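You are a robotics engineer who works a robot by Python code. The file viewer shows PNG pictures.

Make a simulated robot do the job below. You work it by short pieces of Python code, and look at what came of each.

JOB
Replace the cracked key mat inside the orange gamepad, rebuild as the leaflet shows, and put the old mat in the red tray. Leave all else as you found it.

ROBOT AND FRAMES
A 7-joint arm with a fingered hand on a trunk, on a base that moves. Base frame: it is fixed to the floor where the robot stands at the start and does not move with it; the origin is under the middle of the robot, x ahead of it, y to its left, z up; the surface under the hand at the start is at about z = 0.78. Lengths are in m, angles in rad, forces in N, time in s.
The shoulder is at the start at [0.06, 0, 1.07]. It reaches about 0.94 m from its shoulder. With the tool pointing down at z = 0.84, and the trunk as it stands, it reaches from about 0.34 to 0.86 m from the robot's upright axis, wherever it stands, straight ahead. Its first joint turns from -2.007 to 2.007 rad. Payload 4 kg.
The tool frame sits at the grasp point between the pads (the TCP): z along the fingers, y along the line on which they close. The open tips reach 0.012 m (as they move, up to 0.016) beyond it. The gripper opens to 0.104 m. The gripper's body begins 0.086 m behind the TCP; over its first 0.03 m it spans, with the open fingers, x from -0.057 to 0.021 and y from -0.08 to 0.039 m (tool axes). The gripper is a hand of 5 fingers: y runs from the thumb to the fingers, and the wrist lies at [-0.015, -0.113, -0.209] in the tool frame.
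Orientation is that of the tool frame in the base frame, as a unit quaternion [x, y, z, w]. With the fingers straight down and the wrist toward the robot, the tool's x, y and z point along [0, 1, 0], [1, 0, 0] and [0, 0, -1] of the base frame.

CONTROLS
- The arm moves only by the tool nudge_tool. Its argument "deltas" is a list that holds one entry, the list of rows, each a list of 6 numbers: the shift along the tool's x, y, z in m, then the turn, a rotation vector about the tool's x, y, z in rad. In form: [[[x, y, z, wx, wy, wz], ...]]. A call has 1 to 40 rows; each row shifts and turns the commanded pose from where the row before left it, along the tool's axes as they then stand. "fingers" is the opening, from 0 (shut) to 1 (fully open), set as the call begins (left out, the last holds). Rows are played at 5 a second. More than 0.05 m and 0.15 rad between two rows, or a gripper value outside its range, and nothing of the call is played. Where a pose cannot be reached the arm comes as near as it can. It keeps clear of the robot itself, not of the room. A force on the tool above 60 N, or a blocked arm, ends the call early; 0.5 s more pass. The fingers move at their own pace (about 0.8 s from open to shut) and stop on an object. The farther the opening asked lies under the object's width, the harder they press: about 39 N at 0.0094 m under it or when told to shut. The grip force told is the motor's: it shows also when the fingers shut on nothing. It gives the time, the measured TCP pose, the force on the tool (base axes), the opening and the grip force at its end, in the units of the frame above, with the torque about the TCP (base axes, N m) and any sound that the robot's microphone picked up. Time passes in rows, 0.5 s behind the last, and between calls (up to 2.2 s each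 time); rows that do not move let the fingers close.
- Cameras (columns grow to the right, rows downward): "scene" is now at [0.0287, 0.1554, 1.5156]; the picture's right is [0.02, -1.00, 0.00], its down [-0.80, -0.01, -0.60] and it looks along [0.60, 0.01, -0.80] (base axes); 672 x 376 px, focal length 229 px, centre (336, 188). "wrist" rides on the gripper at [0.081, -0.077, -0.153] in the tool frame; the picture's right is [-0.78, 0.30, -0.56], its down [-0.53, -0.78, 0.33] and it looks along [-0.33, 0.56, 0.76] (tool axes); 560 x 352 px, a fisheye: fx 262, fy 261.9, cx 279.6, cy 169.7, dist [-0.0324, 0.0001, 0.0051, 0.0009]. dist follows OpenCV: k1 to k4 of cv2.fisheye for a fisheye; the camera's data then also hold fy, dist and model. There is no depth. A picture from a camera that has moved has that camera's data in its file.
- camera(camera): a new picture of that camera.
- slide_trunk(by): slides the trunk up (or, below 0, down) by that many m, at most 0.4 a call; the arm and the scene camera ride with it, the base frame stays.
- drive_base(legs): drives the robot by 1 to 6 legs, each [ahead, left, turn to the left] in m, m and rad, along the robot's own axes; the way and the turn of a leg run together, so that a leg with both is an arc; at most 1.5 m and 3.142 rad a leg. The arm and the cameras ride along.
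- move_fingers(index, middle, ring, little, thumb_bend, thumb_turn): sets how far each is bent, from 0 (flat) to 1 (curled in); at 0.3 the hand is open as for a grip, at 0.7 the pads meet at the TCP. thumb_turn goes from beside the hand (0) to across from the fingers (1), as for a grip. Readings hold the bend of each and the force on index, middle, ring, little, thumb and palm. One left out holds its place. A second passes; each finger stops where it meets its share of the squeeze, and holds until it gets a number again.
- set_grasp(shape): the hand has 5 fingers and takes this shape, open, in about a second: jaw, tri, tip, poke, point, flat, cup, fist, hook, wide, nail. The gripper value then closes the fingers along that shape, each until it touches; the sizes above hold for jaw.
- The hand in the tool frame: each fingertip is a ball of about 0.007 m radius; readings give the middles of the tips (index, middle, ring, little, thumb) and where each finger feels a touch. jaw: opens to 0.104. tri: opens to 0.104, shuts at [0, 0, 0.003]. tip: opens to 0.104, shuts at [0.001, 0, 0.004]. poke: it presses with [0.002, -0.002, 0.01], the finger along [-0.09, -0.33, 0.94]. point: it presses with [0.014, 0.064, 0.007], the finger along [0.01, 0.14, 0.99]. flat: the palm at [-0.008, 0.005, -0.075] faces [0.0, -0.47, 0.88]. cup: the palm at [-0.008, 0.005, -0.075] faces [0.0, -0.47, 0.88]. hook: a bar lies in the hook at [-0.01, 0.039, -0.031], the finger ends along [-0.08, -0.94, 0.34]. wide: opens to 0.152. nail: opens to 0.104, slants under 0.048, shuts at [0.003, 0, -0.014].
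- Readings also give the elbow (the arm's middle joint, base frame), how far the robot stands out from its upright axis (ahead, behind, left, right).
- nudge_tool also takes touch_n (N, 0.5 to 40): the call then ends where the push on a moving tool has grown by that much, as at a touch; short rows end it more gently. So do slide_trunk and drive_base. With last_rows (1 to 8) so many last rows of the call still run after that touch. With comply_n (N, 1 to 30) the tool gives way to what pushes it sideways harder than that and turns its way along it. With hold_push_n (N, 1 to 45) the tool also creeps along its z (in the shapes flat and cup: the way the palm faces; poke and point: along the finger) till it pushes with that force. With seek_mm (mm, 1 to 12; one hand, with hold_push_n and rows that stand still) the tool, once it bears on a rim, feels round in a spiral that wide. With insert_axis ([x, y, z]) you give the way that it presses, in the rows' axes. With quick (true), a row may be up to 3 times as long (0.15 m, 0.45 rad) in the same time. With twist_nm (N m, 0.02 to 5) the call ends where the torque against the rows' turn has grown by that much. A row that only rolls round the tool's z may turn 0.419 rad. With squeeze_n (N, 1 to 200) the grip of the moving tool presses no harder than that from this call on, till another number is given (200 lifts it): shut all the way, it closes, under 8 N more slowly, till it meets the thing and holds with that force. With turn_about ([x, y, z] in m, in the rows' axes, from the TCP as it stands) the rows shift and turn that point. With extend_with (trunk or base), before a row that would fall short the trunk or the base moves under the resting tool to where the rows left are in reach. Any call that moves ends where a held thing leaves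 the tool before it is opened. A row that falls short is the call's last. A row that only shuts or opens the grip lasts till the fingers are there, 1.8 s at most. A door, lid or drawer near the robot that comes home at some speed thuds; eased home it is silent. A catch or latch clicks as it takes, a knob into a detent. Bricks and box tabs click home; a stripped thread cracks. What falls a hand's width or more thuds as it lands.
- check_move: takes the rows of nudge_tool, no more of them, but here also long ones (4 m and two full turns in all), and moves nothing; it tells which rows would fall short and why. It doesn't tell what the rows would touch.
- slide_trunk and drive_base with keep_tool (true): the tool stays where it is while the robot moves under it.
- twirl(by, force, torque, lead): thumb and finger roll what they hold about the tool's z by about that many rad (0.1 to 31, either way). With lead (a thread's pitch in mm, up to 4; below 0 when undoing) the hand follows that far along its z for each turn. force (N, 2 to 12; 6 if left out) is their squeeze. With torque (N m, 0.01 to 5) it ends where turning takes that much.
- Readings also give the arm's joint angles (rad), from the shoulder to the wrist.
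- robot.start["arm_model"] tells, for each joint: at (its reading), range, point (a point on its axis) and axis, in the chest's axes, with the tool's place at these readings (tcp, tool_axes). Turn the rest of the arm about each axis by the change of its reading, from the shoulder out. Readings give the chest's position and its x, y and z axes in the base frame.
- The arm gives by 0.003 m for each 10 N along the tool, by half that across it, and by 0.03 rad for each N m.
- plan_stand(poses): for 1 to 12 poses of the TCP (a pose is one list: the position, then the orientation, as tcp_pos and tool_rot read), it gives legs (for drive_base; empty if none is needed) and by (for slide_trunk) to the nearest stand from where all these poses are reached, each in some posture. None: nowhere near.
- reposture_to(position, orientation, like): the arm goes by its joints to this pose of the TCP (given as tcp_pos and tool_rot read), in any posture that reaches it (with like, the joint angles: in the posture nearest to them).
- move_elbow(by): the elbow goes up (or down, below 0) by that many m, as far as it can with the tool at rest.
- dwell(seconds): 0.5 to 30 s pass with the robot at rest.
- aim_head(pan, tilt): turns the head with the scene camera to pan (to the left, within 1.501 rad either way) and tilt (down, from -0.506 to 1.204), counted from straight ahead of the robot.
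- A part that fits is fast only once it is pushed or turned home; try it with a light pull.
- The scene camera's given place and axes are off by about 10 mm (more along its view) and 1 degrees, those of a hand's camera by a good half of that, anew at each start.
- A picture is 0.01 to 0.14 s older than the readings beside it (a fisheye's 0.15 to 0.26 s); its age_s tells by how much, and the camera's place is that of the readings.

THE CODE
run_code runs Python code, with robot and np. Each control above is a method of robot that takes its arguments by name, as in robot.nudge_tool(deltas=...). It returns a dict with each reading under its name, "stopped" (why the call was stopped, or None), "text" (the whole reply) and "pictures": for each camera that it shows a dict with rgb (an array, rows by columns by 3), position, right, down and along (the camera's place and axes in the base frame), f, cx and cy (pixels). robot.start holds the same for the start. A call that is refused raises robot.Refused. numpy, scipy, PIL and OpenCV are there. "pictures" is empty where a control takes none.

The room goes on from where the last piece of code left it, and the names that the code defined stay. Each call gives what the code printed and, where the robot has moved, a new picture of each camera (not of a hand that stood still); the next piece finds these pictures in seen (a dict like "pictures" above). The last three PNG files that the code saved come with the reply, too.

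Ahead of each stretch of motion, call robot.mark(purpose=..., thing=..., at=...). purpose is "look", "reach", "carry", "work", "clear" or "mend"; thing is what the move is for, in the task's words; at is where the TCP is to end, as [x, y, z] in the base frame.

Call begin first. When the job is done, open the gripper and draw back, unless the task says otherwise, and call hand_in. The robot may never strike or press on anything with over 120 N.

Request:
begin()

```text
The code runs in /workdir/runs/start0.
time: 0.0
tcp_pos: [0.4773, 0.0473, 0.9646]
tool_rot: [0.707, 0.707, -0.001, 0.0]
wrist_force: [0.3, -1.0, 0.2]
wrist_torque: [0.01, -0.01, -0.01]
finger_gap: 0.1037
grip_force: 0.1
shape: jaw
bend: [0.3, 0.3, 0.3, 0.3, 0.3, 0.97]
finger forces: [0.0, 0.0, 0.0, 0.0, 0.1, 0.1]
fingertips: [[0.0055, 0.0587, 0.0031], [-0.0106, 0.0593, 0.0047], [-0.0275, 0.0589, -0.0003], [-0.043, 0.0578, -0.0192], [0.0003, -0.0596, 0.0017]]
joint angles: [-0.635, 0.173, -0.571, 2.183, 0.187, 0.171, -0.07]
elbow: [0.108, 0.0335, 1.4154]
trunk travel left (down, up): [-0.65, 0.34]
robot x, y, heading: [0.0023, 0.0009, 0.0]
stands out: [0.554, 0.276, 0.276, 0.276]
chest position: [0.0013, 0.0006, 1.0701]
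chest axes: [[1.0, 0.0, -0.0009], [0.0, 1.0, -0.0008], [0.0009, 0.0008, 1.0]]
head pan, tilt: [0.017, 0.92]
at 0 s; pictures: scene, wrist
```

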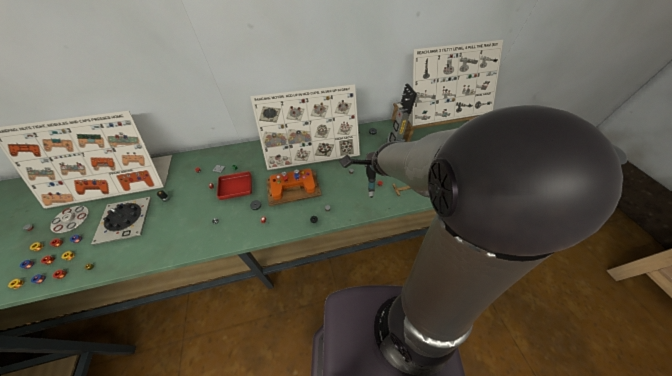

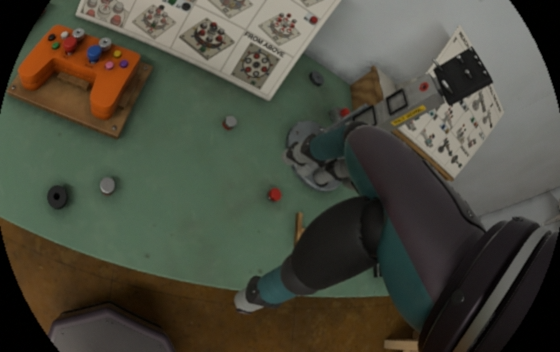

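```python
from PIL import Image
import cv2, json
print(robot.start.keys())
P=robot.start['pictures']
for k,v in P.items():
    print(k,{a:(b if a!='rgb' else b.shape) for a,b in v.items()})
print(robot.start['arm_model'])
def up(img,box=None,s=3,name='a.png'):
    if box: img=img[box[1]:box[3],box[0]:box[2]]
    o=cv2.resize(np.ascontiguousarray(img),None,fx=s,fy=s,interpolation=cv2.INTER_CUBIC)
    Image.fromarray(o).save(name)
up(P['scene']['rgb'],(0,90,230,310),6,'a.png')
up(P['scene']['rgb'],(180,70,420,240),6,'b.png')
up(P['wrist']['rgb'],None,3,'c.png')
```

```text
dict_keys(['stopped', 'text', 'time', 'tcp_pos', 'tool_rot', 'wrist_force', 'wrist_torque', 'finger_gap', 'grip_force', 'shape', 'bend', 'finger forces', 'fingertips', 'joint angles', 'elbow', 'trunk travel left (down, up)', 'robot x, y, heading', 'stands out', 'chest position', 'chest axes', 'head pan, tilt', 'pictures', 'arm_model'])
scene {'position': array([0.0287, 0.1554, 1.5156]), 'right': array([ 1.660e-02, -9.999e-01,  8.000e-04]), 'down': array([-0.7962, -0.0137, -0.6049]), 'along': array([ 0.6048,  0.0094, -0.7963]), 'f': 228.6, 'cx': 336.0, 'cy': 188.0, 'age_s': 0.043, 'rgb': (376, 672, 3)}
wrist {'position': array([0.4022, 0.1293, 1.1182]), 'right': array([ 0.2962, -0.7756,  0.5573]), 'down': array([-0.7769, -0.5351, -0.3319]), 'along': array([ 0.5557, -0.3346, -0.761 ]), 'f': 262.0, 'cx': 279.6, 'cy': 169.7, 'fy': 261.9, 'dist': array([-0.0324,  0.0001,  0.0051,  0.0009]), 'model': 'fisheye', 'age_s': 0.198, 'rgb': (352, 560, 3)}
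{'at': [-0.6346, 0.17349, -0.57002, 2.18306, 0.18605, 0.17069, -0.07051], 'range': [[-1.95477, 1.95477], [-0.31416, 2.70526], [-2.56563, 2.56563], [0.03491, 2.6529], [-2.86234, 2.86234], [-2.00713, 2.00713], [-3.00197, 3.00197]], 'point': [[0.0591, -0.0008, -0.0998], [0.0591, -0.0009, 0.0002], [0.0736, 0.0098, 0.1036], [0.1074, 0.0347, 0.345], [0.1891, 0.0334, 0.2683], [0.3626, 0.0306, 0.1054], [0.4047, 0.0306, 0.0496]], 'axis': [[0.0009, 0.0008, -1.0], [-0.5928, 0.8053, 0.0001], [0.1382, 0.1015, 0.9852], [-0.071, 0.9932, -0.0924], [0.729, -0.0116, -0.6844], [0.0562, 0.9975, 0.043], [0.6024, 0.0005, -0.7982]], 'slides': [False, False, False, False, False, False, False], 'tcp': [0.4762, 0.0457, -0.1037], 'tool_axes': [[0.0, 1.0, 0.0006], [1.0, 0.0, 0.0008], [0.0008, 0.0006, -1.0]]}
at 0 s; pictures: a.png, b.png, c.png
```

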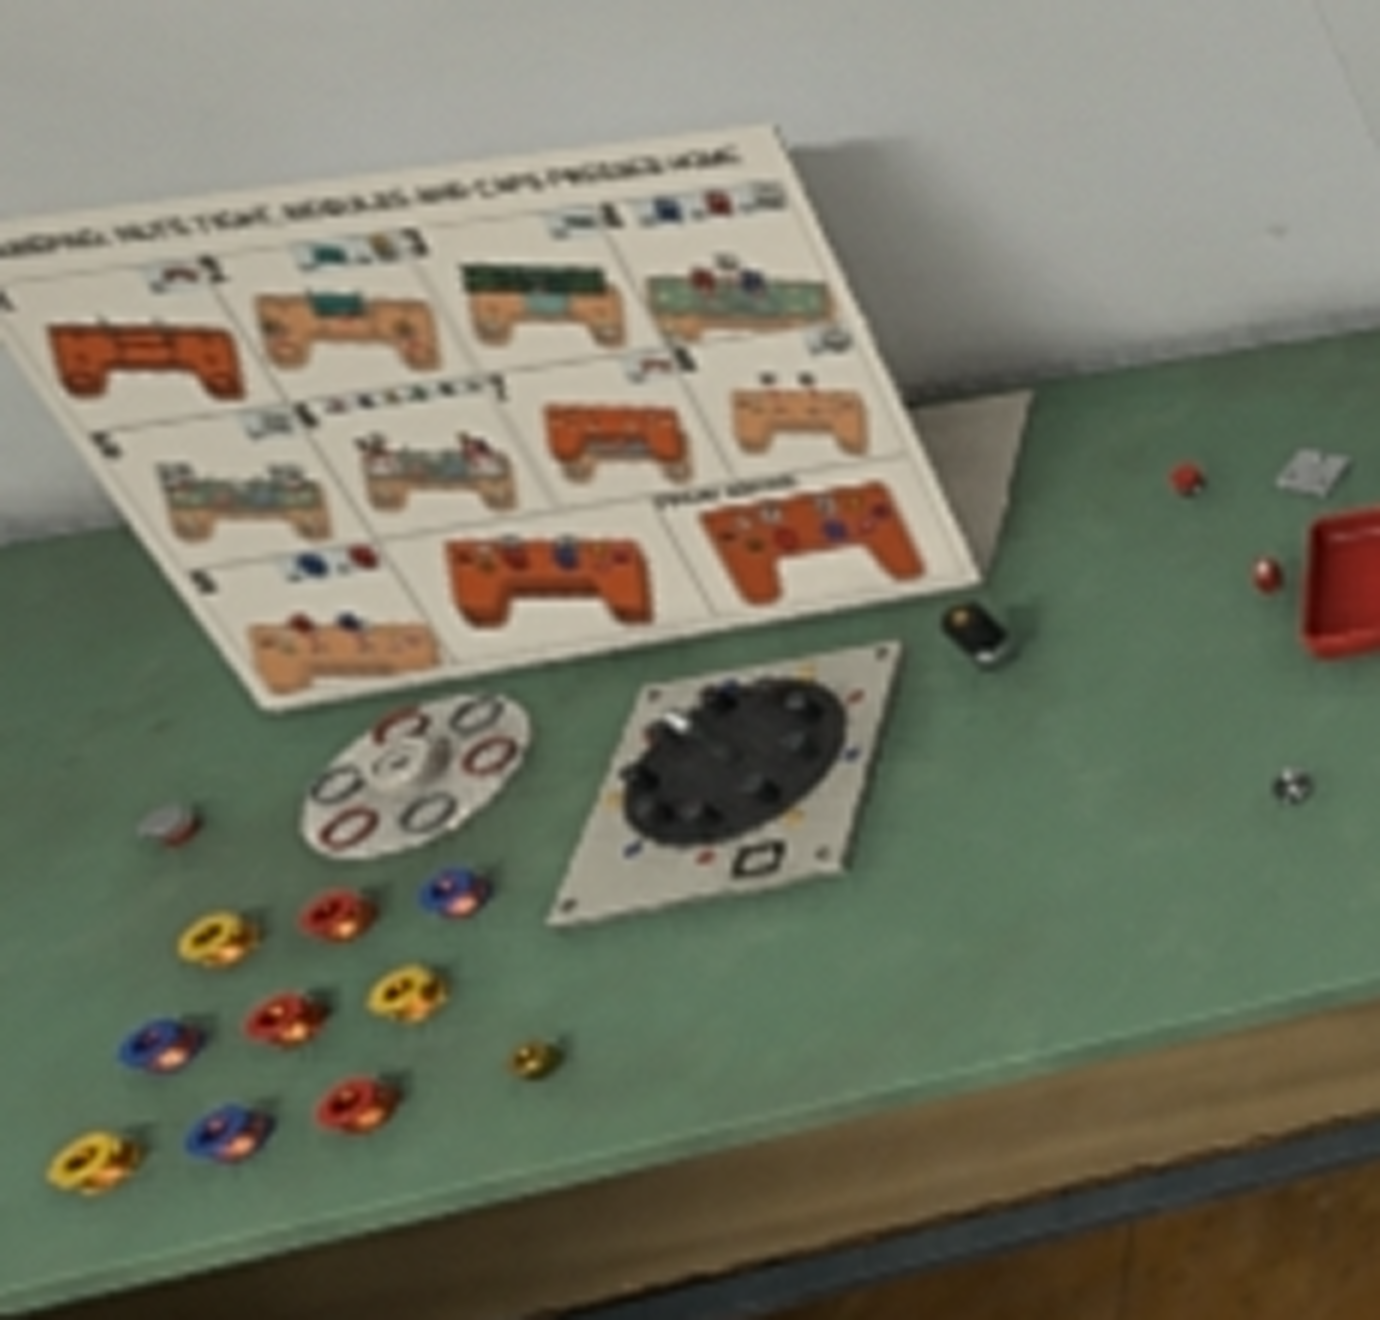

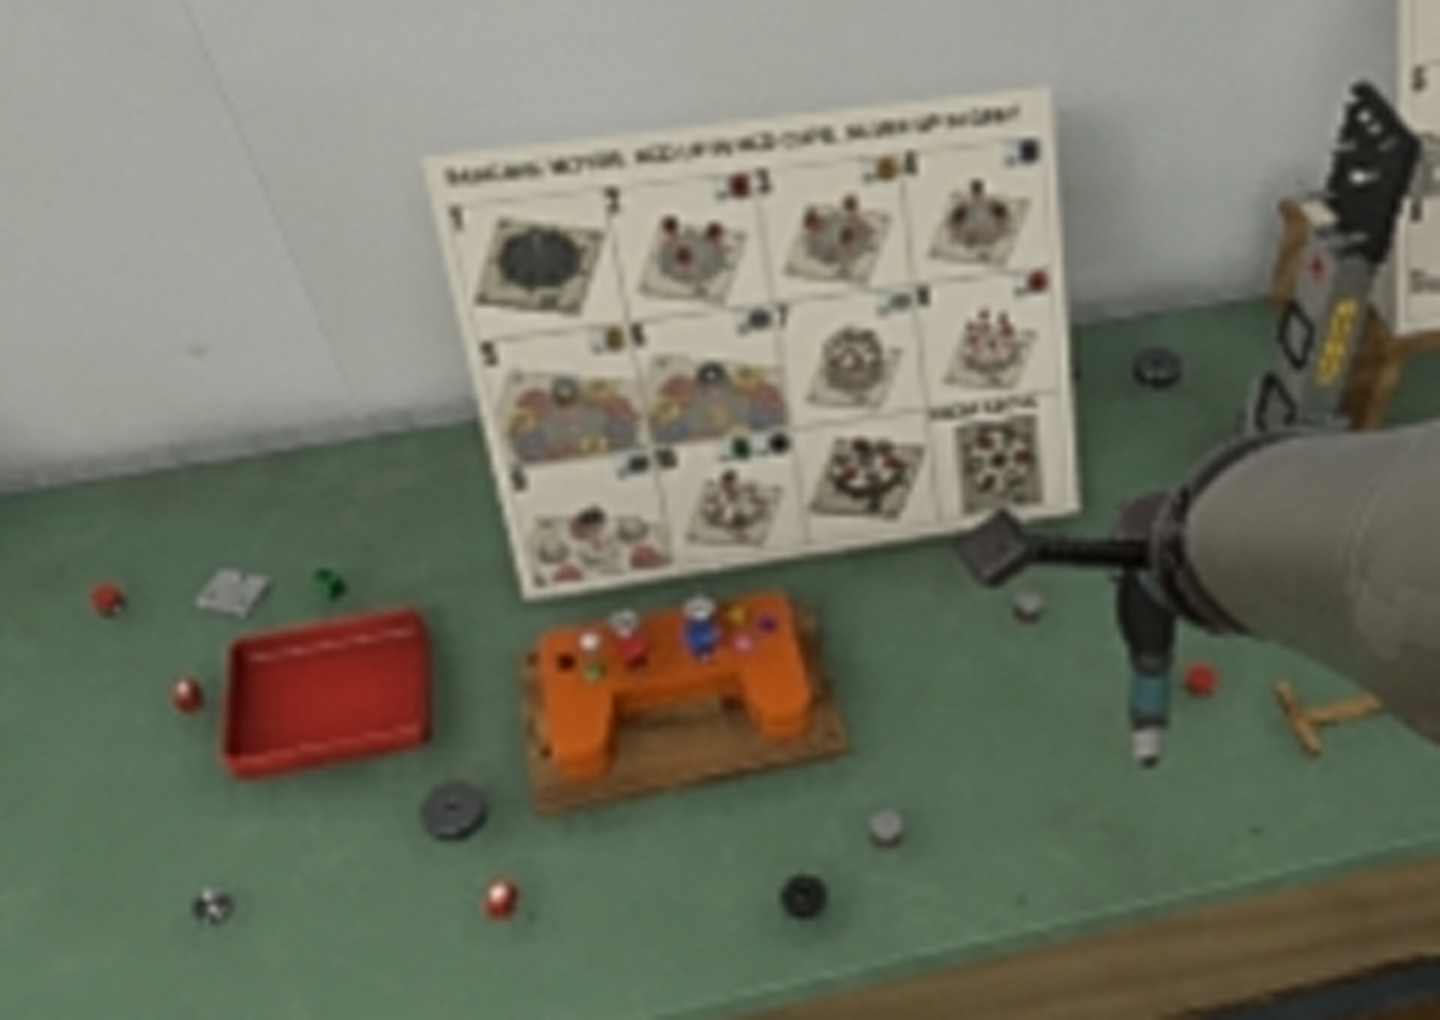

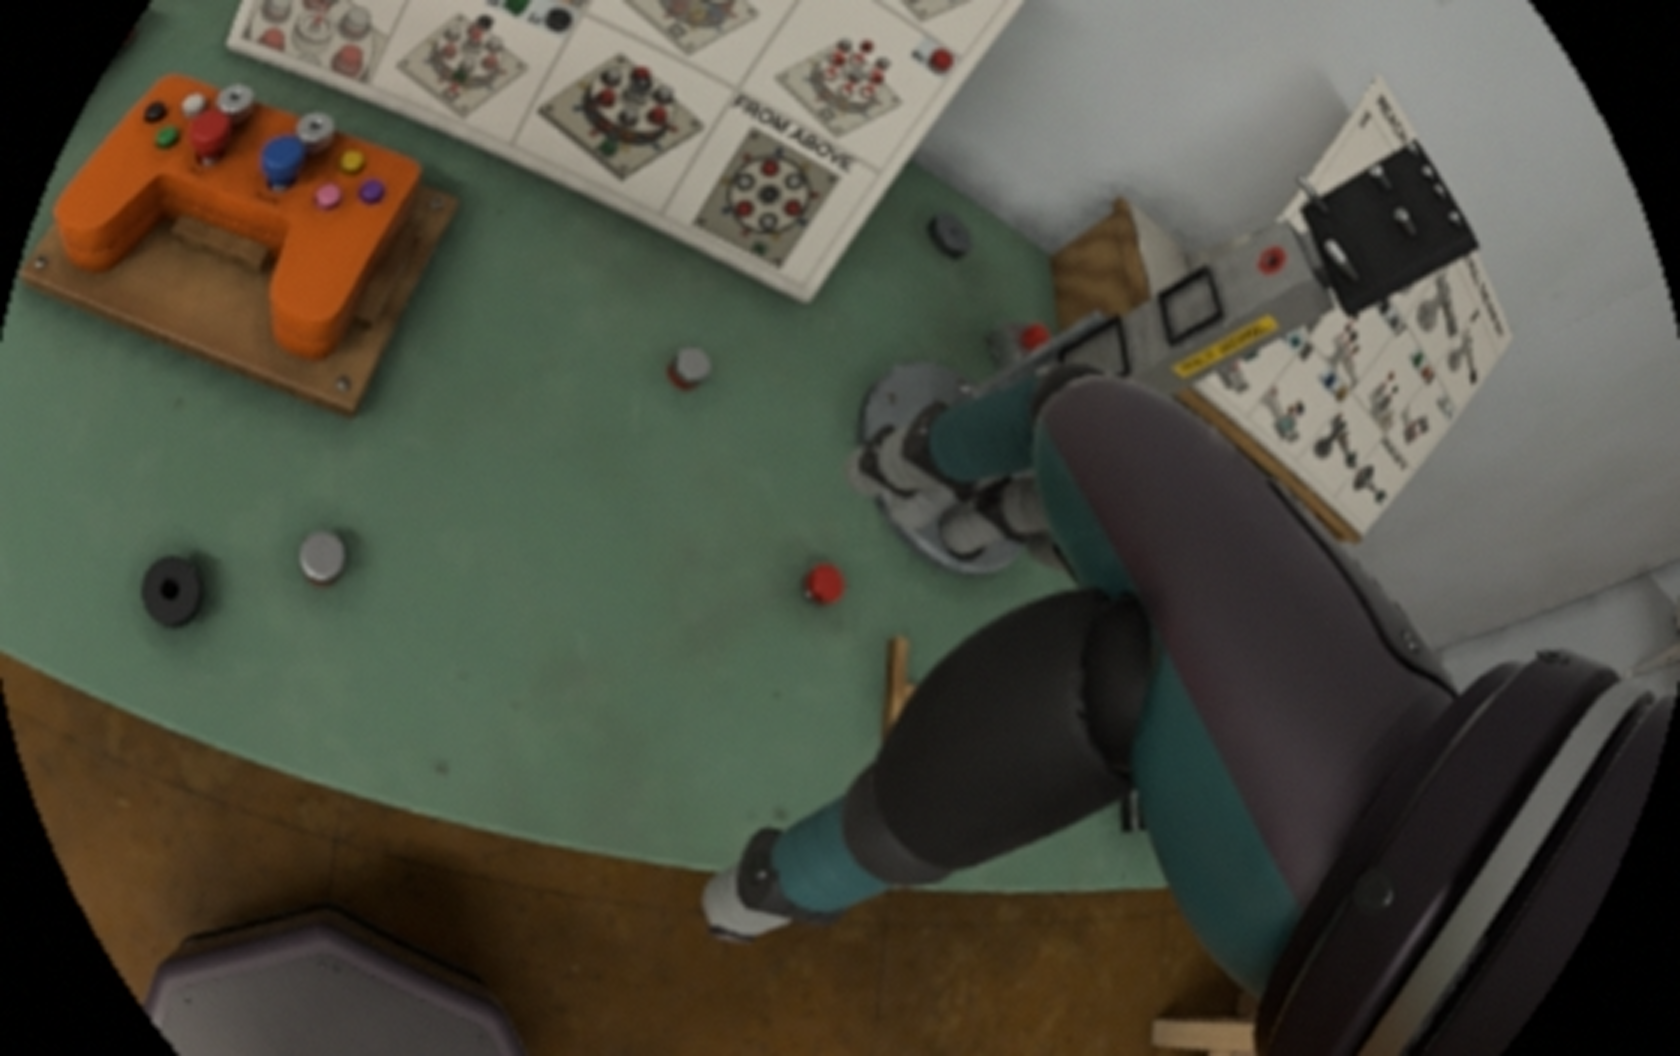

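```python
from scipy.spatial.transform import Rotation as Rot
np.set_printoptions(precision=4,suppress=True,linewidth=160)
def camR(p):
    R=np.array([p['right'],p['down'],p['along']],float).T
    u,s,vt=np.linalg.svd(R); return u@vt
def ray(p,uv):
    uv=np.atleast_2d(np.array(uv,float))
    if p.get('model')=='fisheye':
        x=(uv[:,0]-p['cx'])/p['f']; y=(uv[:,1]-p['cy'])/p['fy']
        td=np.hypot(x,y); th=td.copy(); k=p['dist']
        for _ in range(20):
            th=td/(1+k[0]*th**2+k[1]*th**4+k[2]*th**6+k[3]*th**8)
        s=np.sin(th)/np.maximum(td,1e-9)
        d=np.stack([x*s,y*s,np.cos(th)],1)
    else:
        d=np.stack([(uv[:,0]-p['cx'])/p['f'],(uv[:,1]-p['cy'])/p['f'],np.ones(len(uv))],1)
        d/=np.linalg.norm(d,axis=1)[:,None]
    return d@camR(p).T
def hit(p,uv,z):
    d=ray(p,uv); o=np.array(p['position'])
    r=o+d*((z-o[2])/d[:,2])[:,None]
    return r[0] if len(r)==1 else r
def proj(p,X):
    X=np.atleast_2d(np.array(X,float)); c=(X-np.array(p['position']))@camR(p)
    if p.get('model')=='fisheye':
        r=np.hypot(c[:,0],c[:,1]); th=np.arctan2(r,c[:,2]); k=p['dist']
        td=th*(1+k[0]*th**2+k[1]*th**4+k[2]*th**6+k[3]*th**8)
        s=td/np.maximum(r,1e-9)
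        o=np.stack([p['cx']+p['f']*c[:,0]*s,p['cy']+p['fy']*c[:,1]*s],1)
    else:
        o=np.stack([p['cx']+p['f']*c[:,0]/c[:,2],p['cy']+p['f']*c[:,1]/c[:,2]],1)
    return o[0] if len(o)==1 else o
def plane_view(p,O,eu,ev,w,h,res):
    # picture of a plane: O centre, eu to the right, ev down
    nu,nv=int(w/res),int(h/res)
    U,V=np.meshgrid((np.arange(nu)-nu/2)*res,(np.arange(nv)-nv/2)*res)
    X=np.array(O)+U.reshape(-1,1)*np.array(eu)+V.reshape(-1,1)*np.array(ev)
    uv=proj(p,X).astype(np.float32)
    return cv2.remap(np.ascontiguousarray(p['rgb']),uv[:,0].reshape(nv,nu),uv[:,1].reshape(nv,nu),cv2.INTER_CUBIC)
def save(img,name): Image.fromarray(img).save(name)
S0=P['scene'];W0=P['wrist']
for n,uv,z in [('pad',(293,183),.82),('tray',(234,185),.78),('mat',(219,168.5),.78),('leafBL',(45,208),.78),('leafBR',(163,187),.78),('edge1',(0,308),.78),('edge2',(420,210),.78),('leaf2BL',(267,170),.78),('leaf2BR',(360,156),.78),('boardFL',(269,205),.78),('boardFR',(321,195),.78)]:
    print(n,hit(S0,uv,z))
im=plane_view(S0,[0.55,0.55,0.78],[0,-1,0],[-1,0,0],1.6,0.9,0.001)
save(im,'a.png')
im=plane_view(W0,[0.55,0.25,0.78],[0,-1,0],[-1,0,0],0.7,0.5,0.0005)
save(im,'b.png')
```

```text
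pad [0.5785 0.331  0.82  ]
tray [0.5956 0.5804 0.78  ]
mat [0.6844 0.671  0.78  ]
leafBL [0.4734 1.2637 0.78  ]
leafBR [0.5804 0.8649 0.78  ]
edge1 [0.1359 1.1264 0.78  ]
edge2 [ 0.4888 -0.154   0.78  ]
leaf2BL [0.6794 0.4621 0.78  ]
leaf2BR [0.771  0.0586 0.78  ]
boardFL [0.5014 0.4189 0.78  ]
boardFR [0.5517 0.2227 0.78  ]
at 0 s; pictures: a.png, b.png
```

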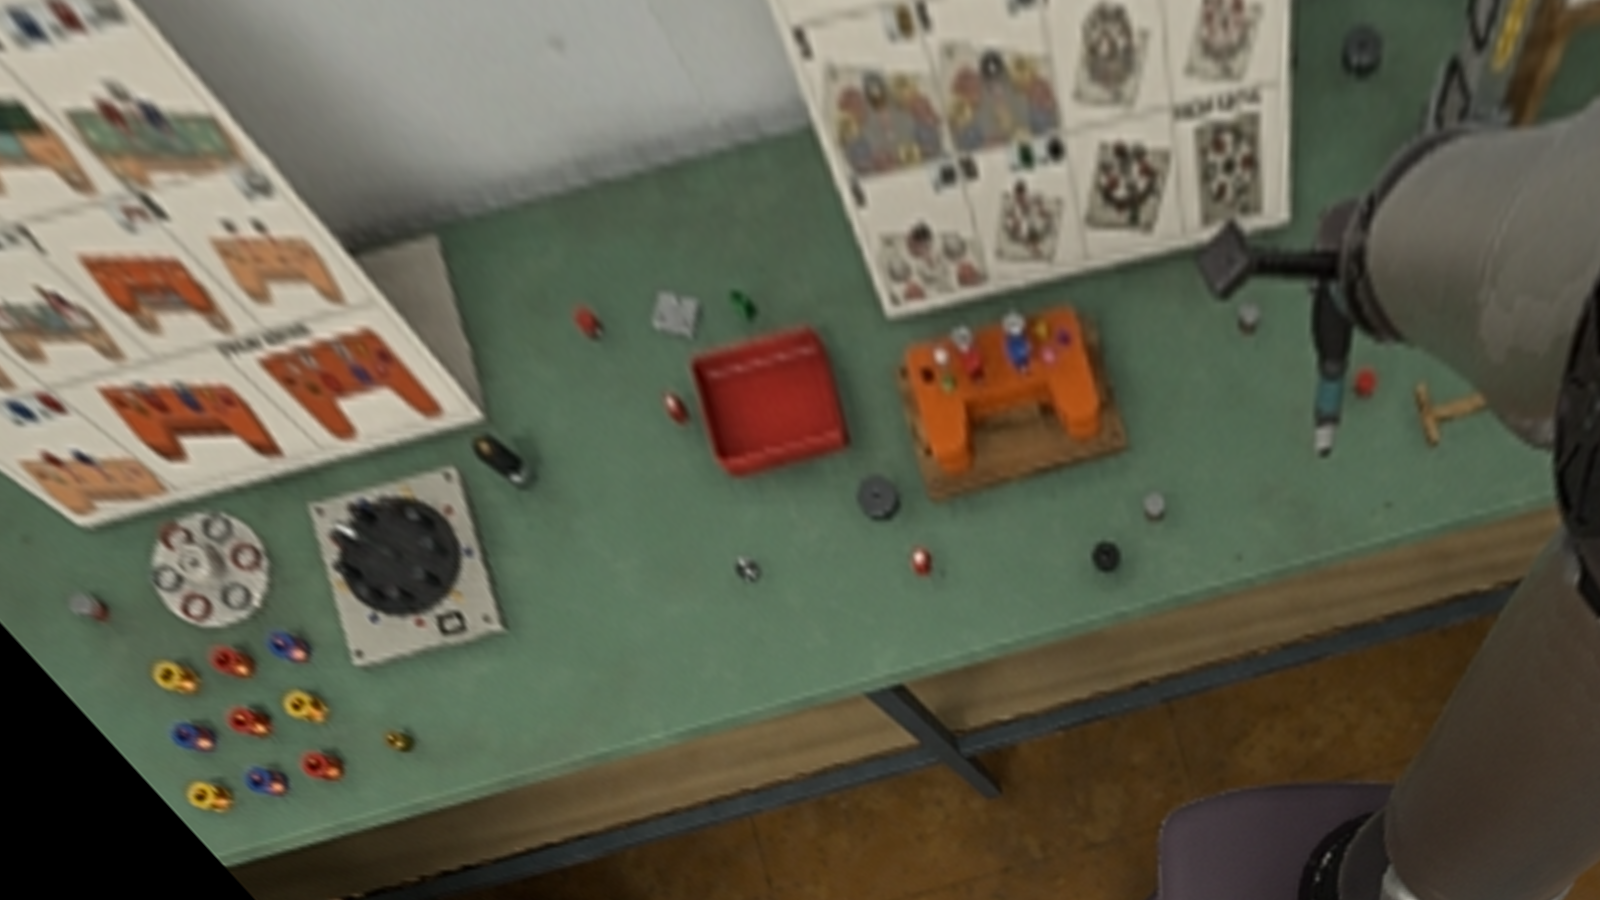

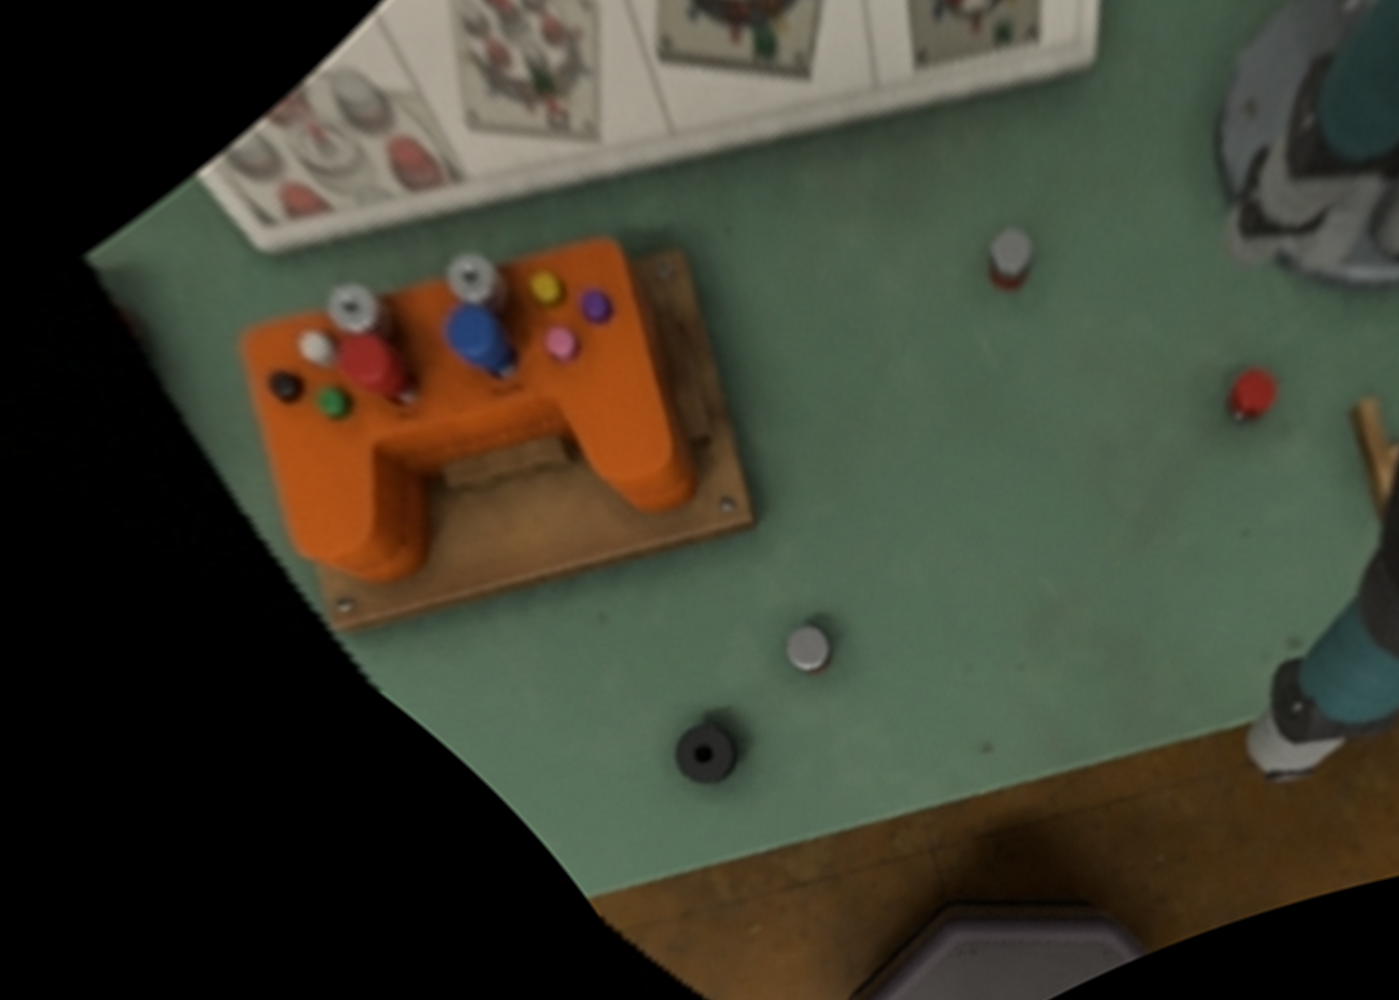

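```python
H=0.255
N=np.array([np.cos(H),np.sin(H),0]);T=np.array([-np.sin(H),np.cos(H),0]);Z=np.array([0,0,1.])
def B(n,t,z): return n*N+t*T+z*Z
def NT(p): p=np.array(p); return np.stack([p@N,p@T,p@Z],-1)
last=dict(robot.start)
def brief(r):
    print('t',r['time'],'stop',r['stopped'],'tcp(nt)',NT(r['tcp_pos']),'F',r['wrist_force'],'Tq',r['wrist_torque'],'gap',r['finger_gap'],'grip',r['grip_force'],'ff',r['finger forces'])
tgt=B(0.06,0.27,0)[:2]-np.array([0.0023,0.0009])
V=np.array([[np.sin(H)/H,-(1-np.cos(H))/H],[(1-np.cos(H))/H,np.sin(H)/H]])
v=np.linalg.solve(V,tgt); print(v)
robot.mark(purpose='reach',thing='orange gamepad',at=list(B(0.537,0.317,0.9646)))
r=robot.drive_base(legs=[[float(v[0]),float(v[1]),H]]); last=r
print(r['text'])
```

```text
[0.0228 0.2756]
time: 2.3
tcp_pos: [0.441, 0.4428, 0.9658]
tool_rot: [0.615, 0.789, -0.001, 0.0]
wrist_force: [0.2, -0.3, 1.1]
wrist_torque: [-0.01, 0.01, -0.01]
finger_gap: 0.1037
grip_force: 0.1
shape: jaw
bend: [0.3, 0.3, 0.3, 0.3, 0.3, 0.97]
finger forces: [0.1, 0.0, 0.1, 0.1, 0.0, 0.1]
fingertips: [[0.0055, 0.0587, 0.0031], [-0.0106, 0.0593, 0.0047], [-0.0275, 0.0589, -0.0003], [-0.043, 0.0578, -0.0192], [0.0003, -0.0596, 0.0017]]
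joint angles: [-0.641, 0.175, -0.574, 2.183, 0.182, 0.171, -0.065]
elbow: [0.0861, 0.337, 1.4135]
trunk travel left (down, up): [-0.65, 0.34]
robot x, y, heading: [-0.0103, 0.2803, 0.245]
stands out: [0.554, 0.276, 0.276, 0.276]
chest position: [-0.0115, 0.2817, 1.0687]
chest axes: [[0.9697, 0.2441, -0.0009], [-0.2441, 0.9697, -0.001], [0.0006, 0.0011, 1.0]]
head pan, tilt: [0.017, 0.92]
at 2 s; pictures: scene, wrist
```

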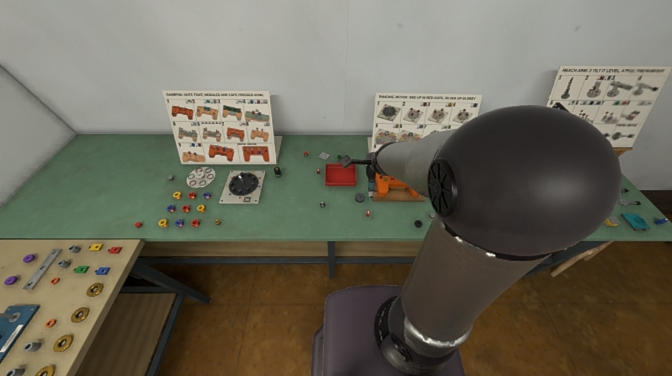

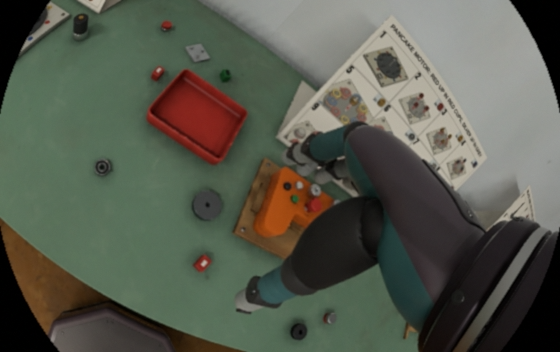

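```python
S1=seen['scene'];W1=seen['wrist']
up(S1['rgb'],(150,80,290,175),10,'a.png')
up(W1['rgb'],(90,10,350,280),5,'b.png')
for n,uv,z in [('leafBL',(181,164),.78),('leafBR',(276,164),.78),('mat',(324,156),.78)]:
    print(n,NT(hit(S1,uv,z)))
def tri(obs):
    A=np.zeros((3,3));b=np.zeros(3)
    for p,uv in obs:
        d=ray(p,uv)[0];M=np.eye(3)-np.outer(d,d);A+=M;b+=M@np.array(p['position'])
    X=np.linalg.solve(A,b)
    return X,[np.round(proj(p,X)-np.array(uv),1) for p,uv in obs]
X,e=tri([(S0,(129,111)),(S1,(270,91))]);print(NT(X),e)
im=plane_view(S1,B(0.65,0.3,0.78),-T,-N,1.6,0.7,0.001)
save(im,'c.png')
```

```text
leafBL [0.7742 1.1137 0.78  ]
leafBR [0.778  0.6971 0.78  ]
mat [0.8293 0.4884 0.78  ]
[0.9392 0.6961 1.028 ] [array([0. , 0.1]), array([-0. , -0.1])]
at 2 s; pictures: a.png, b.png, c.png
```

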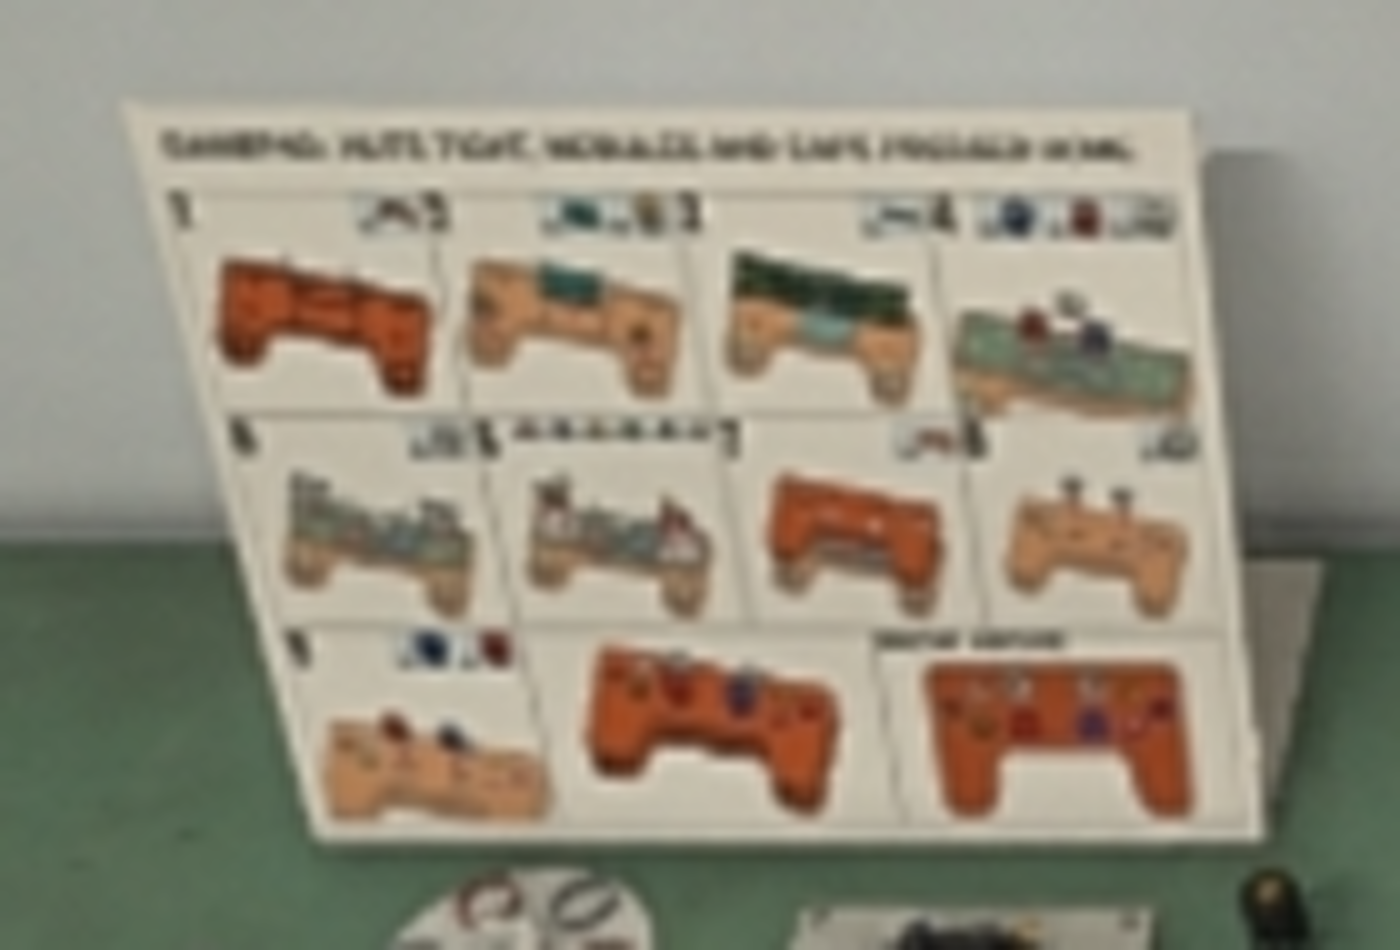

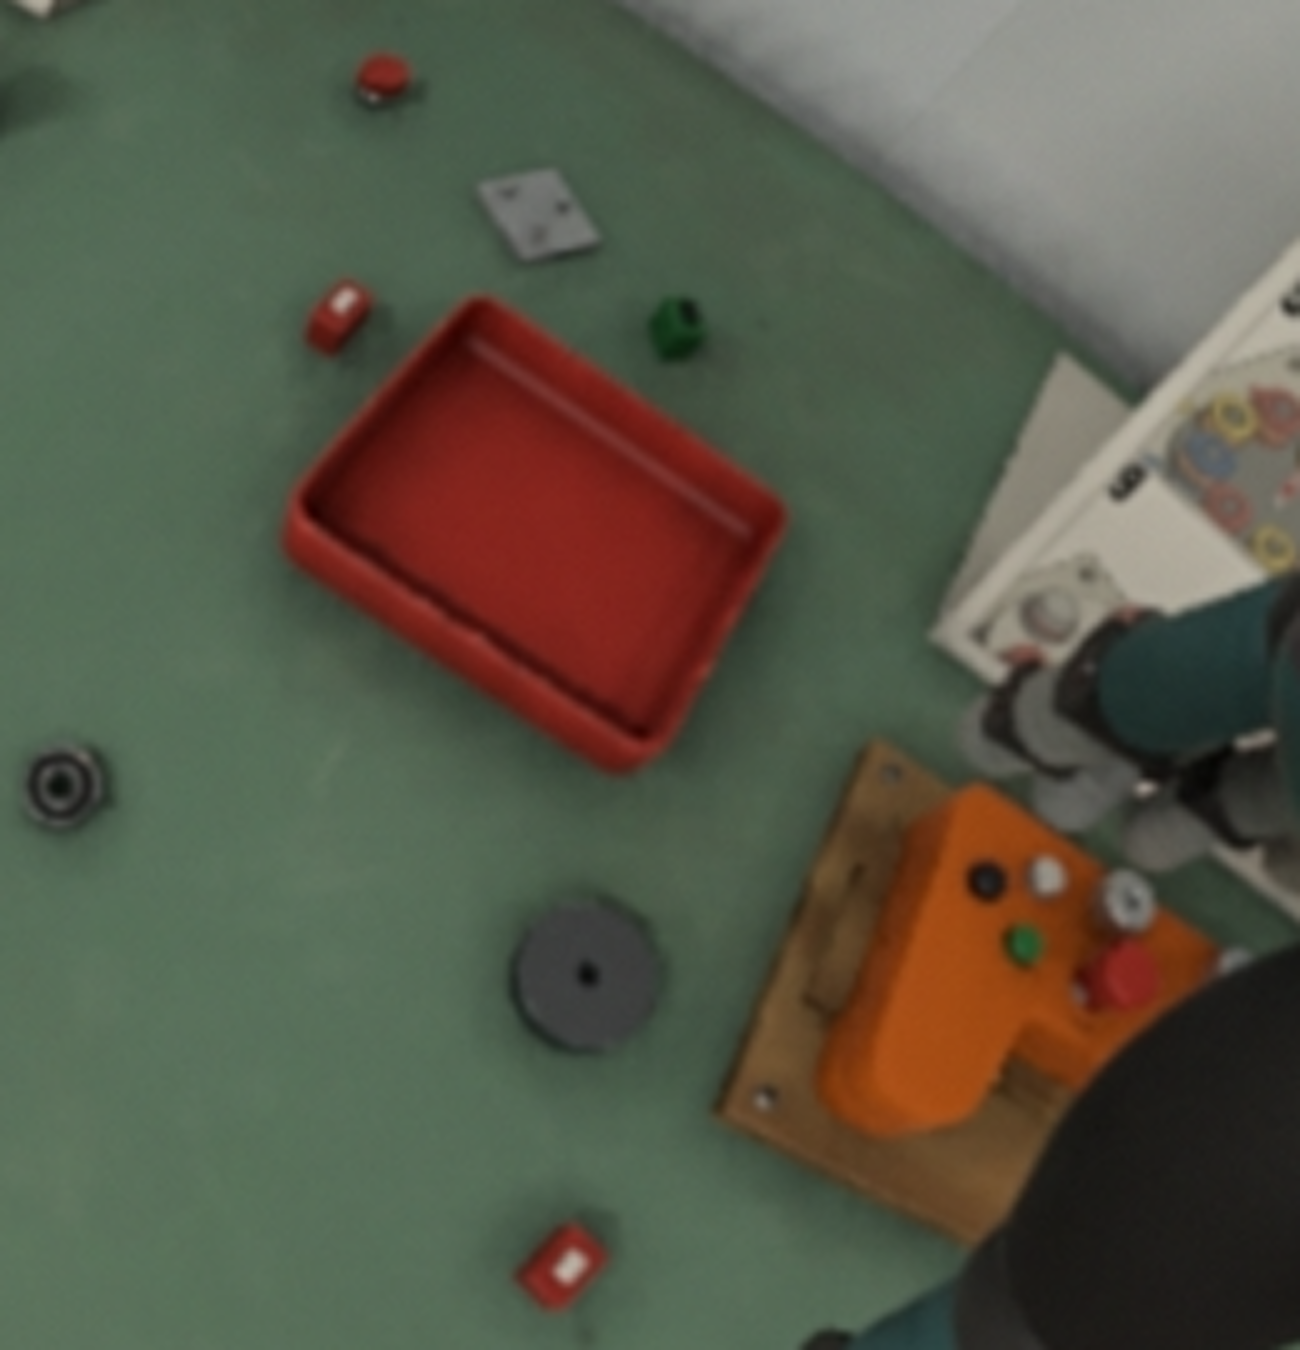

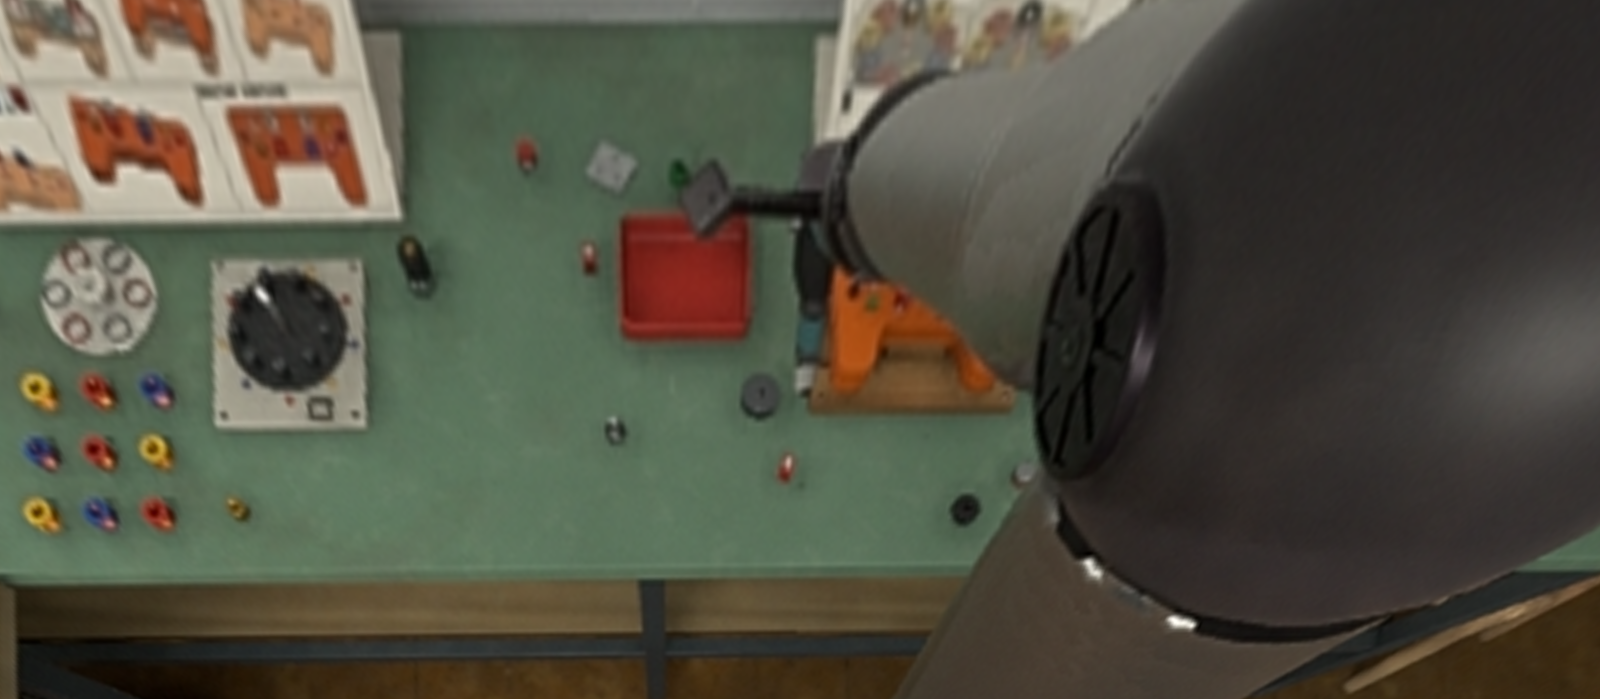

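```python
def Rt(yaw=0,pitch=0,roll=0):
    # yaw (deg) to the left about Z; pitch: tips swing forward; roll about tool y
    R0=np.array([T,N,-Z]).T
    return Rot.from_rotvec(Z*np.radians(yaw)).as_matrix()@R0@Rot.from_euler('XY',[-pitch,roll],degrees=True).as_matrix()
def pose(r=None):
    r=r or last
    return np.array(r['tcp_pos'],float),Rot.from_quat(r['tool_rot']).as_matrix()
p0,R0_=pose(robot.start)
camp_t=R0_.T@(W0['position']-p0); camR_t=R0_.T@camR(W0); print(camp_t,camR_t)
p1,R1_=pose(last); print(R1_.T@(W1['position']-p1),R1_.T@camR(W1))
def simcam(p,R):
    c=dict(W0); c['position']=p+R@camp_t; M=R@camR_t
    c['right'],c['down'],c['along']=M[:,0],M[:,1],M[:,2]; return c
def rows_between(pa,Ra,poses):
    rows=[]
    for p,R in poses:
        rows.append([float(x) for x in np.r_[Ra.T@(p-pa),Rot.from_matrix(Ra.T@R).as_rotvec()]]); pa,Ra=p,R
    return rows
print(Rt(0,20)[:,2]@N)
lc=[B(.776,1.114,.78),B(.776,.697,.78),B(.939,.697,1.028),B(.939,1.114,1.028)]
for yaw,pit,pos in [(0,20,(0.70,0.72,0.95)),(-10,20,(0.72,0.72,0.96)),(10,20,(0.72,0.76,0.96)),(20,20,(0.72,0.76,0.96)),(20,10,(0.70,0.78,0.96)),(30,10,(0.70,0.78,0.94)),(0,20,(0.72,0.78,0.97)),(0,25,(0.73,0.76,1.0))]:
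    c=simcam(B(*pos),Rt(yaw,pit))
    print(yaw,pit,pos,NT(c['position']),proj(c,lc).round().tolist())
    print('   ',robot.check_move(deltas=[rows_between(p1,R1_,[(B(*pos),Rt(yaw,pit))])])['text'][:200])
```

```text
[ 0.0818 -0.0753 -0.1536] [[-0.7765 -0.5347 -0.3336]
 [ 0.2954 -0.7764  0.5568]
 [-0.5566  0.3338  0.7608]]
[ 0.0816 -0.0777 -0.1523] [[-0.7753 -0.5355 -0.335 ]
 [ 0.2962 -0.7767  0.5559]
 [-0.5578  0.3318  0.7608]]
0.34202014332566866
0 20 (0.7, 0.72, 0.95) [0.5767 0.8018 1.0686] [[6.0, 87.0], [220.0, 243.0], [342.0, 68.0], [123.0, -74.0]]
    every row is in reach
fingertips at the last pose, as now bent (base frame): [[0.546, 0.892, 0.967], [0.552, 0.876, 0.966], [0.555, 0.859, 0.97], [0.551, 0.842, 0.987], [0.441, 0.858, 0.928]]
-10 20 (0.72, 0.72, 0.96) [0.6128 0.822  1.0786] [[-38.0, 122.0], [208.0, 252.0], [318.0, 58.0], [65.0, -80.0]]
    every row is in reach
fingertips at the last pose, as now bent (base frame): [[0.568, 0.887, 0.977], [0.571, 0.871, 0.976], [0.571, 0.854, 0.98], [0.564, 0.838, 0.997], [0.459, 0.873, 0.938]]
10 20 (0.72, 0.76, 0.96) [0.5844 0.8191 1.0786] [[42.0, 97.0], [242.0, 279.0], [378.0, 116.0], [167.0, -50.0]]
    every row is in reach
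fingertips at the last pose, as now bent (base frame): [[0.552, 0.944, 0.977], [0.56, 0.929, 0.976], [0.566, 0.913, 0.98], [0.564, 0.896, 0.997], [0.454, 0.893, 0.938]]
20 20 (0.72, 0.76, 0.96) [0.5762 0.7947 1.0786] [[73.0, 89.0], [244.0, 288.0], [395.0, 138.0], [203.0, -34.0]]
    every row is in reach
fingertips at the last pose, as now bent (base frame): [[0.546, 0.952, 0.977], [0.557, 0.939, 0.976], [0.565, 0.924, 0.98], [0.567, 0.907, 0.997], [0.458, 0.885, 0.938]]
20 10 (0.7, 0.78, 0.96) [0.5773 0.8224 1.0982] [[102.0, 70.0], [267.0, 268.0], [422.0, 136.0], [234.0, -54.0]]
    every row is in reach
fingertips at the last pose, as now bent (base frame): [[0.523, 0.968, 0.967], [0.534, 0.954, 0.966], [0.543, 0.94, 0.97], [0.547, 0.925, 0.989], [0.432, 0.897, 0.948]]
30 10 (0.7, 0.78, 0.94) [0.5718 0.8004 1.0782] [[136.0, 59.0], [276.0, 278.0], [448.0, 156.0], [276.0, -44.0]]
    every row is in reach
fingertips at the last pose, as now bent (base frame): [[0.516, 0.975, 0.947], [0.529, 0.963, 0.946], [0.54, 0.951, 0.95], [0.547, 0.936, 0.969], [0.438, 0.889, 0.928]]
0 20 (0.72, 0.78, 0.97) [0.5967 0.8618 1.0886] [[17.0, 123.0], [246.0, 277.0], [363.0, 109.0], [134.0, -53.0]]
    every row is in reach
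fingertips at the last pose, as now bent (base frame): [[0.551, 0.955, 0.987], [0.556, 0.939, 0.986], [0.559, 0.922, 0.99], [0.555, 0.905, 1.007], [0.445, 0.921, 0.948]]
0 25 (0.73, 0.76, 1.0) [0.5968 0.8418 1.1074] [[-1.0, 142.0], [220.0, 294.0], [331.0, 124.0], [107.0, -29.0]]
    every row is in reach
fingertips at the last pose, as now bent (base frame): [[0.564, 0.938, 1.022], [0.569, 0.921, 1.021], [0.572, 0.905, 1.025], [0.566, 0.888, 1.041], [0.462, 0.905, 0.973]]
at 2 s; pictures: scene, wrist
```

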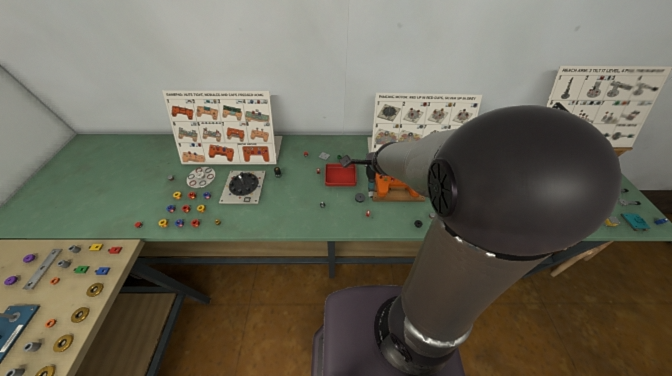

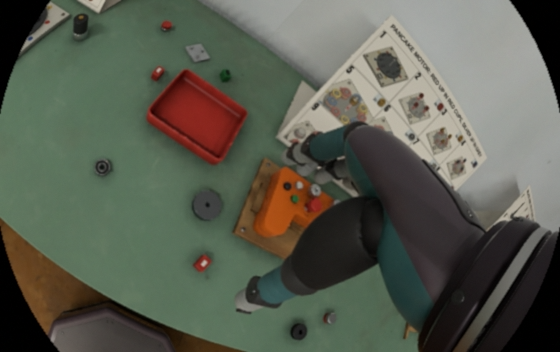

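```python
from scipy.spatial.transform import Slerp
from scipy.interpolate import CubicSpline
CMD=list(pose(last))   # my track of the commanded pose
LOG=[]
def path(wps,start=None,v=0.04,w=0.12,blend=0.02,ease=True):
    """poses along straight legs with rounded corners and eased ends"""
    pts=[start or tuple(CMD)]+list(wps)
    ps=[];qs=[]
    for (pa,Ra),(pb,Rb) in zip(pts[:-1],pts[1:]):
        rv=Rot.from_matrix(Ra.T@Rb).as_rotvec()
        L=max(np.linalg.norm(pb-pa),np.linalg.norm(rv)*v/w,1e-4)
        k=max(int(L/0.001),1)
        for i in range(k):
            ps.append(pa+(pb-pa)*i/k); qs.append(Rot.from_matrix(Ra@Rot.from_rotvec(rv*i/k).as_matrix()).as_quat())
    ps.append(pts[-1][0]);qs.append(Rot.from_matrix(pts[-1][1]).as_quat())
    ps=np.array(ps);qs=np.array(qs)
    for i in range(1,len(qs)):
        if qs[i]@qs[i-1]<0: qs[i]*=-1
    n=len(ps); b=int(blend/0.001); A=np.c_[ps,qs]; A2=A.copy()
    for i in range(n):
        h=min(b,i,n-1-i); A2[i]=A[i-h:i+h+1].mean(0)
    Ltot=(n-1)*0.001
    m=max(int(np.ceil(Ltot/v)),1)
    if ease and m>=2:
        m+=1; wt=np.ones(m); wt[0]=wt[-1]=0.5
        if m>=4: m+=1; wt=np.ones(m); wt[0]=0.45; wt[-1]=0.25; wt[-2]=0.6; wt[1]=0.8
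    else: wt=np.ones(m)
    s=np.cumsum(wt)/wt.sum()*(n-1)
    out=[]
    for x in s:
        i=min(int(x),n-2); f=x-i; a=A2[i]*(1-f)+A2[i+1]*f
        out.append((a[:3],Rot.from_quat(a[3:]/np.linalg.norm(a[3:])).as_matrix()))
    return out
def play(poses,pre=0,post=0,**kw):
    global last
    rows=[[0.]*6]*pre+rows_between(CMD[0],CMD[1],poses)+[[0.]*6]*post
    r=robot.nudge_tool(deltas=[rows],**kw); last=r
    if poses: CMD[0],CMD[1]=poses[-1]
    if r['stopped']: CMD[0]=pose(r)[0]
    pm,Rm=pose(r)
    LOG.append((CMD[0].copy(),CMD[1].copy(),r))
    brief(r); print('   meas-cmd mm',(NT(pm-CMD[0])*1000).round(1),'rot',np.degrees(Rot.from_matrix(CMD[1].T@Rm).as_rotvec()).round(2),'rows',len(rows))
    for l in r['text'].split('\n'):
        if not any(l.startswith(k) for k in ['time','tcp_pos','tool_rot','wrist_','finger_gap','grip_force','shape','bend','finger forces','fingertips','joint','elbow','trunk','robot x','stands','chest','head pan']): print('   >',l)
    return r
def go(*wps,v=0.04,w=0.12,blend=0.02,ease=True,**kw):
    return play(path(wps,v=v,w=w,blend=blend,ease=ease),**kw)
VIEWS={}
def shot(name):
    r=robot.camera(camera='wrist'); p=dict(r['pictures']['wrist']); p['cmd']=(CMD[0].copy(),CMD[1].copy()); p['meas']=pose(last); p['read']=last; VIEWS[name]=p; return p
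tp=B(0.72,0.75,0.99)
robot.mark(purpose='look',thing='leaflet',at=list(tp))
r=go((tp,Rt(8,27)))
w=shot('leaf')
e=np.array([.163,0,.248]);e/=np.linalg.norm(e)
im=plane_view(w,B(.857,.905,.904),-T,-(e[0]*N+e[2]*Z),0.48,0.36,0.0003); save(im,'a.png')
print(r.keys(), r['pictures'].keys())
```

```text
t 6.3 stop None tcp(nt) [0.7185 0.7479 0.9907] F [-0.6, -1.0, 0.5] Tq [0.03, -0.01, -0.01] gap 0.1037 grip 0.0 ff [0.1, 0.0, 0.0, 0.0, 0.0, 0.0]
   meas-cmd mm [-1.5 -2.1  0.7] rot [ 0.13 -0.25 -0.17] rows 14
dict_keys(['stopped', 'text', 'time', 'tcp_pos', 'tool_rot', 'wrist_force', 'wrist_torque', 'finger_gap', 'grip_force', 'shape', 'bend', 'finger forces', 'fingertips', 'joint angles', 'elbow', "joints allow a turn about the tool's z of", 'trunk travel left (down, up)', 'robot x, y, heading', 'stands out', 'chest position', 'chest axes', 'head pan, tilt', 'pictures']) dict_keys([])
at 6 s; pictures: scene, wrist, a.png
```

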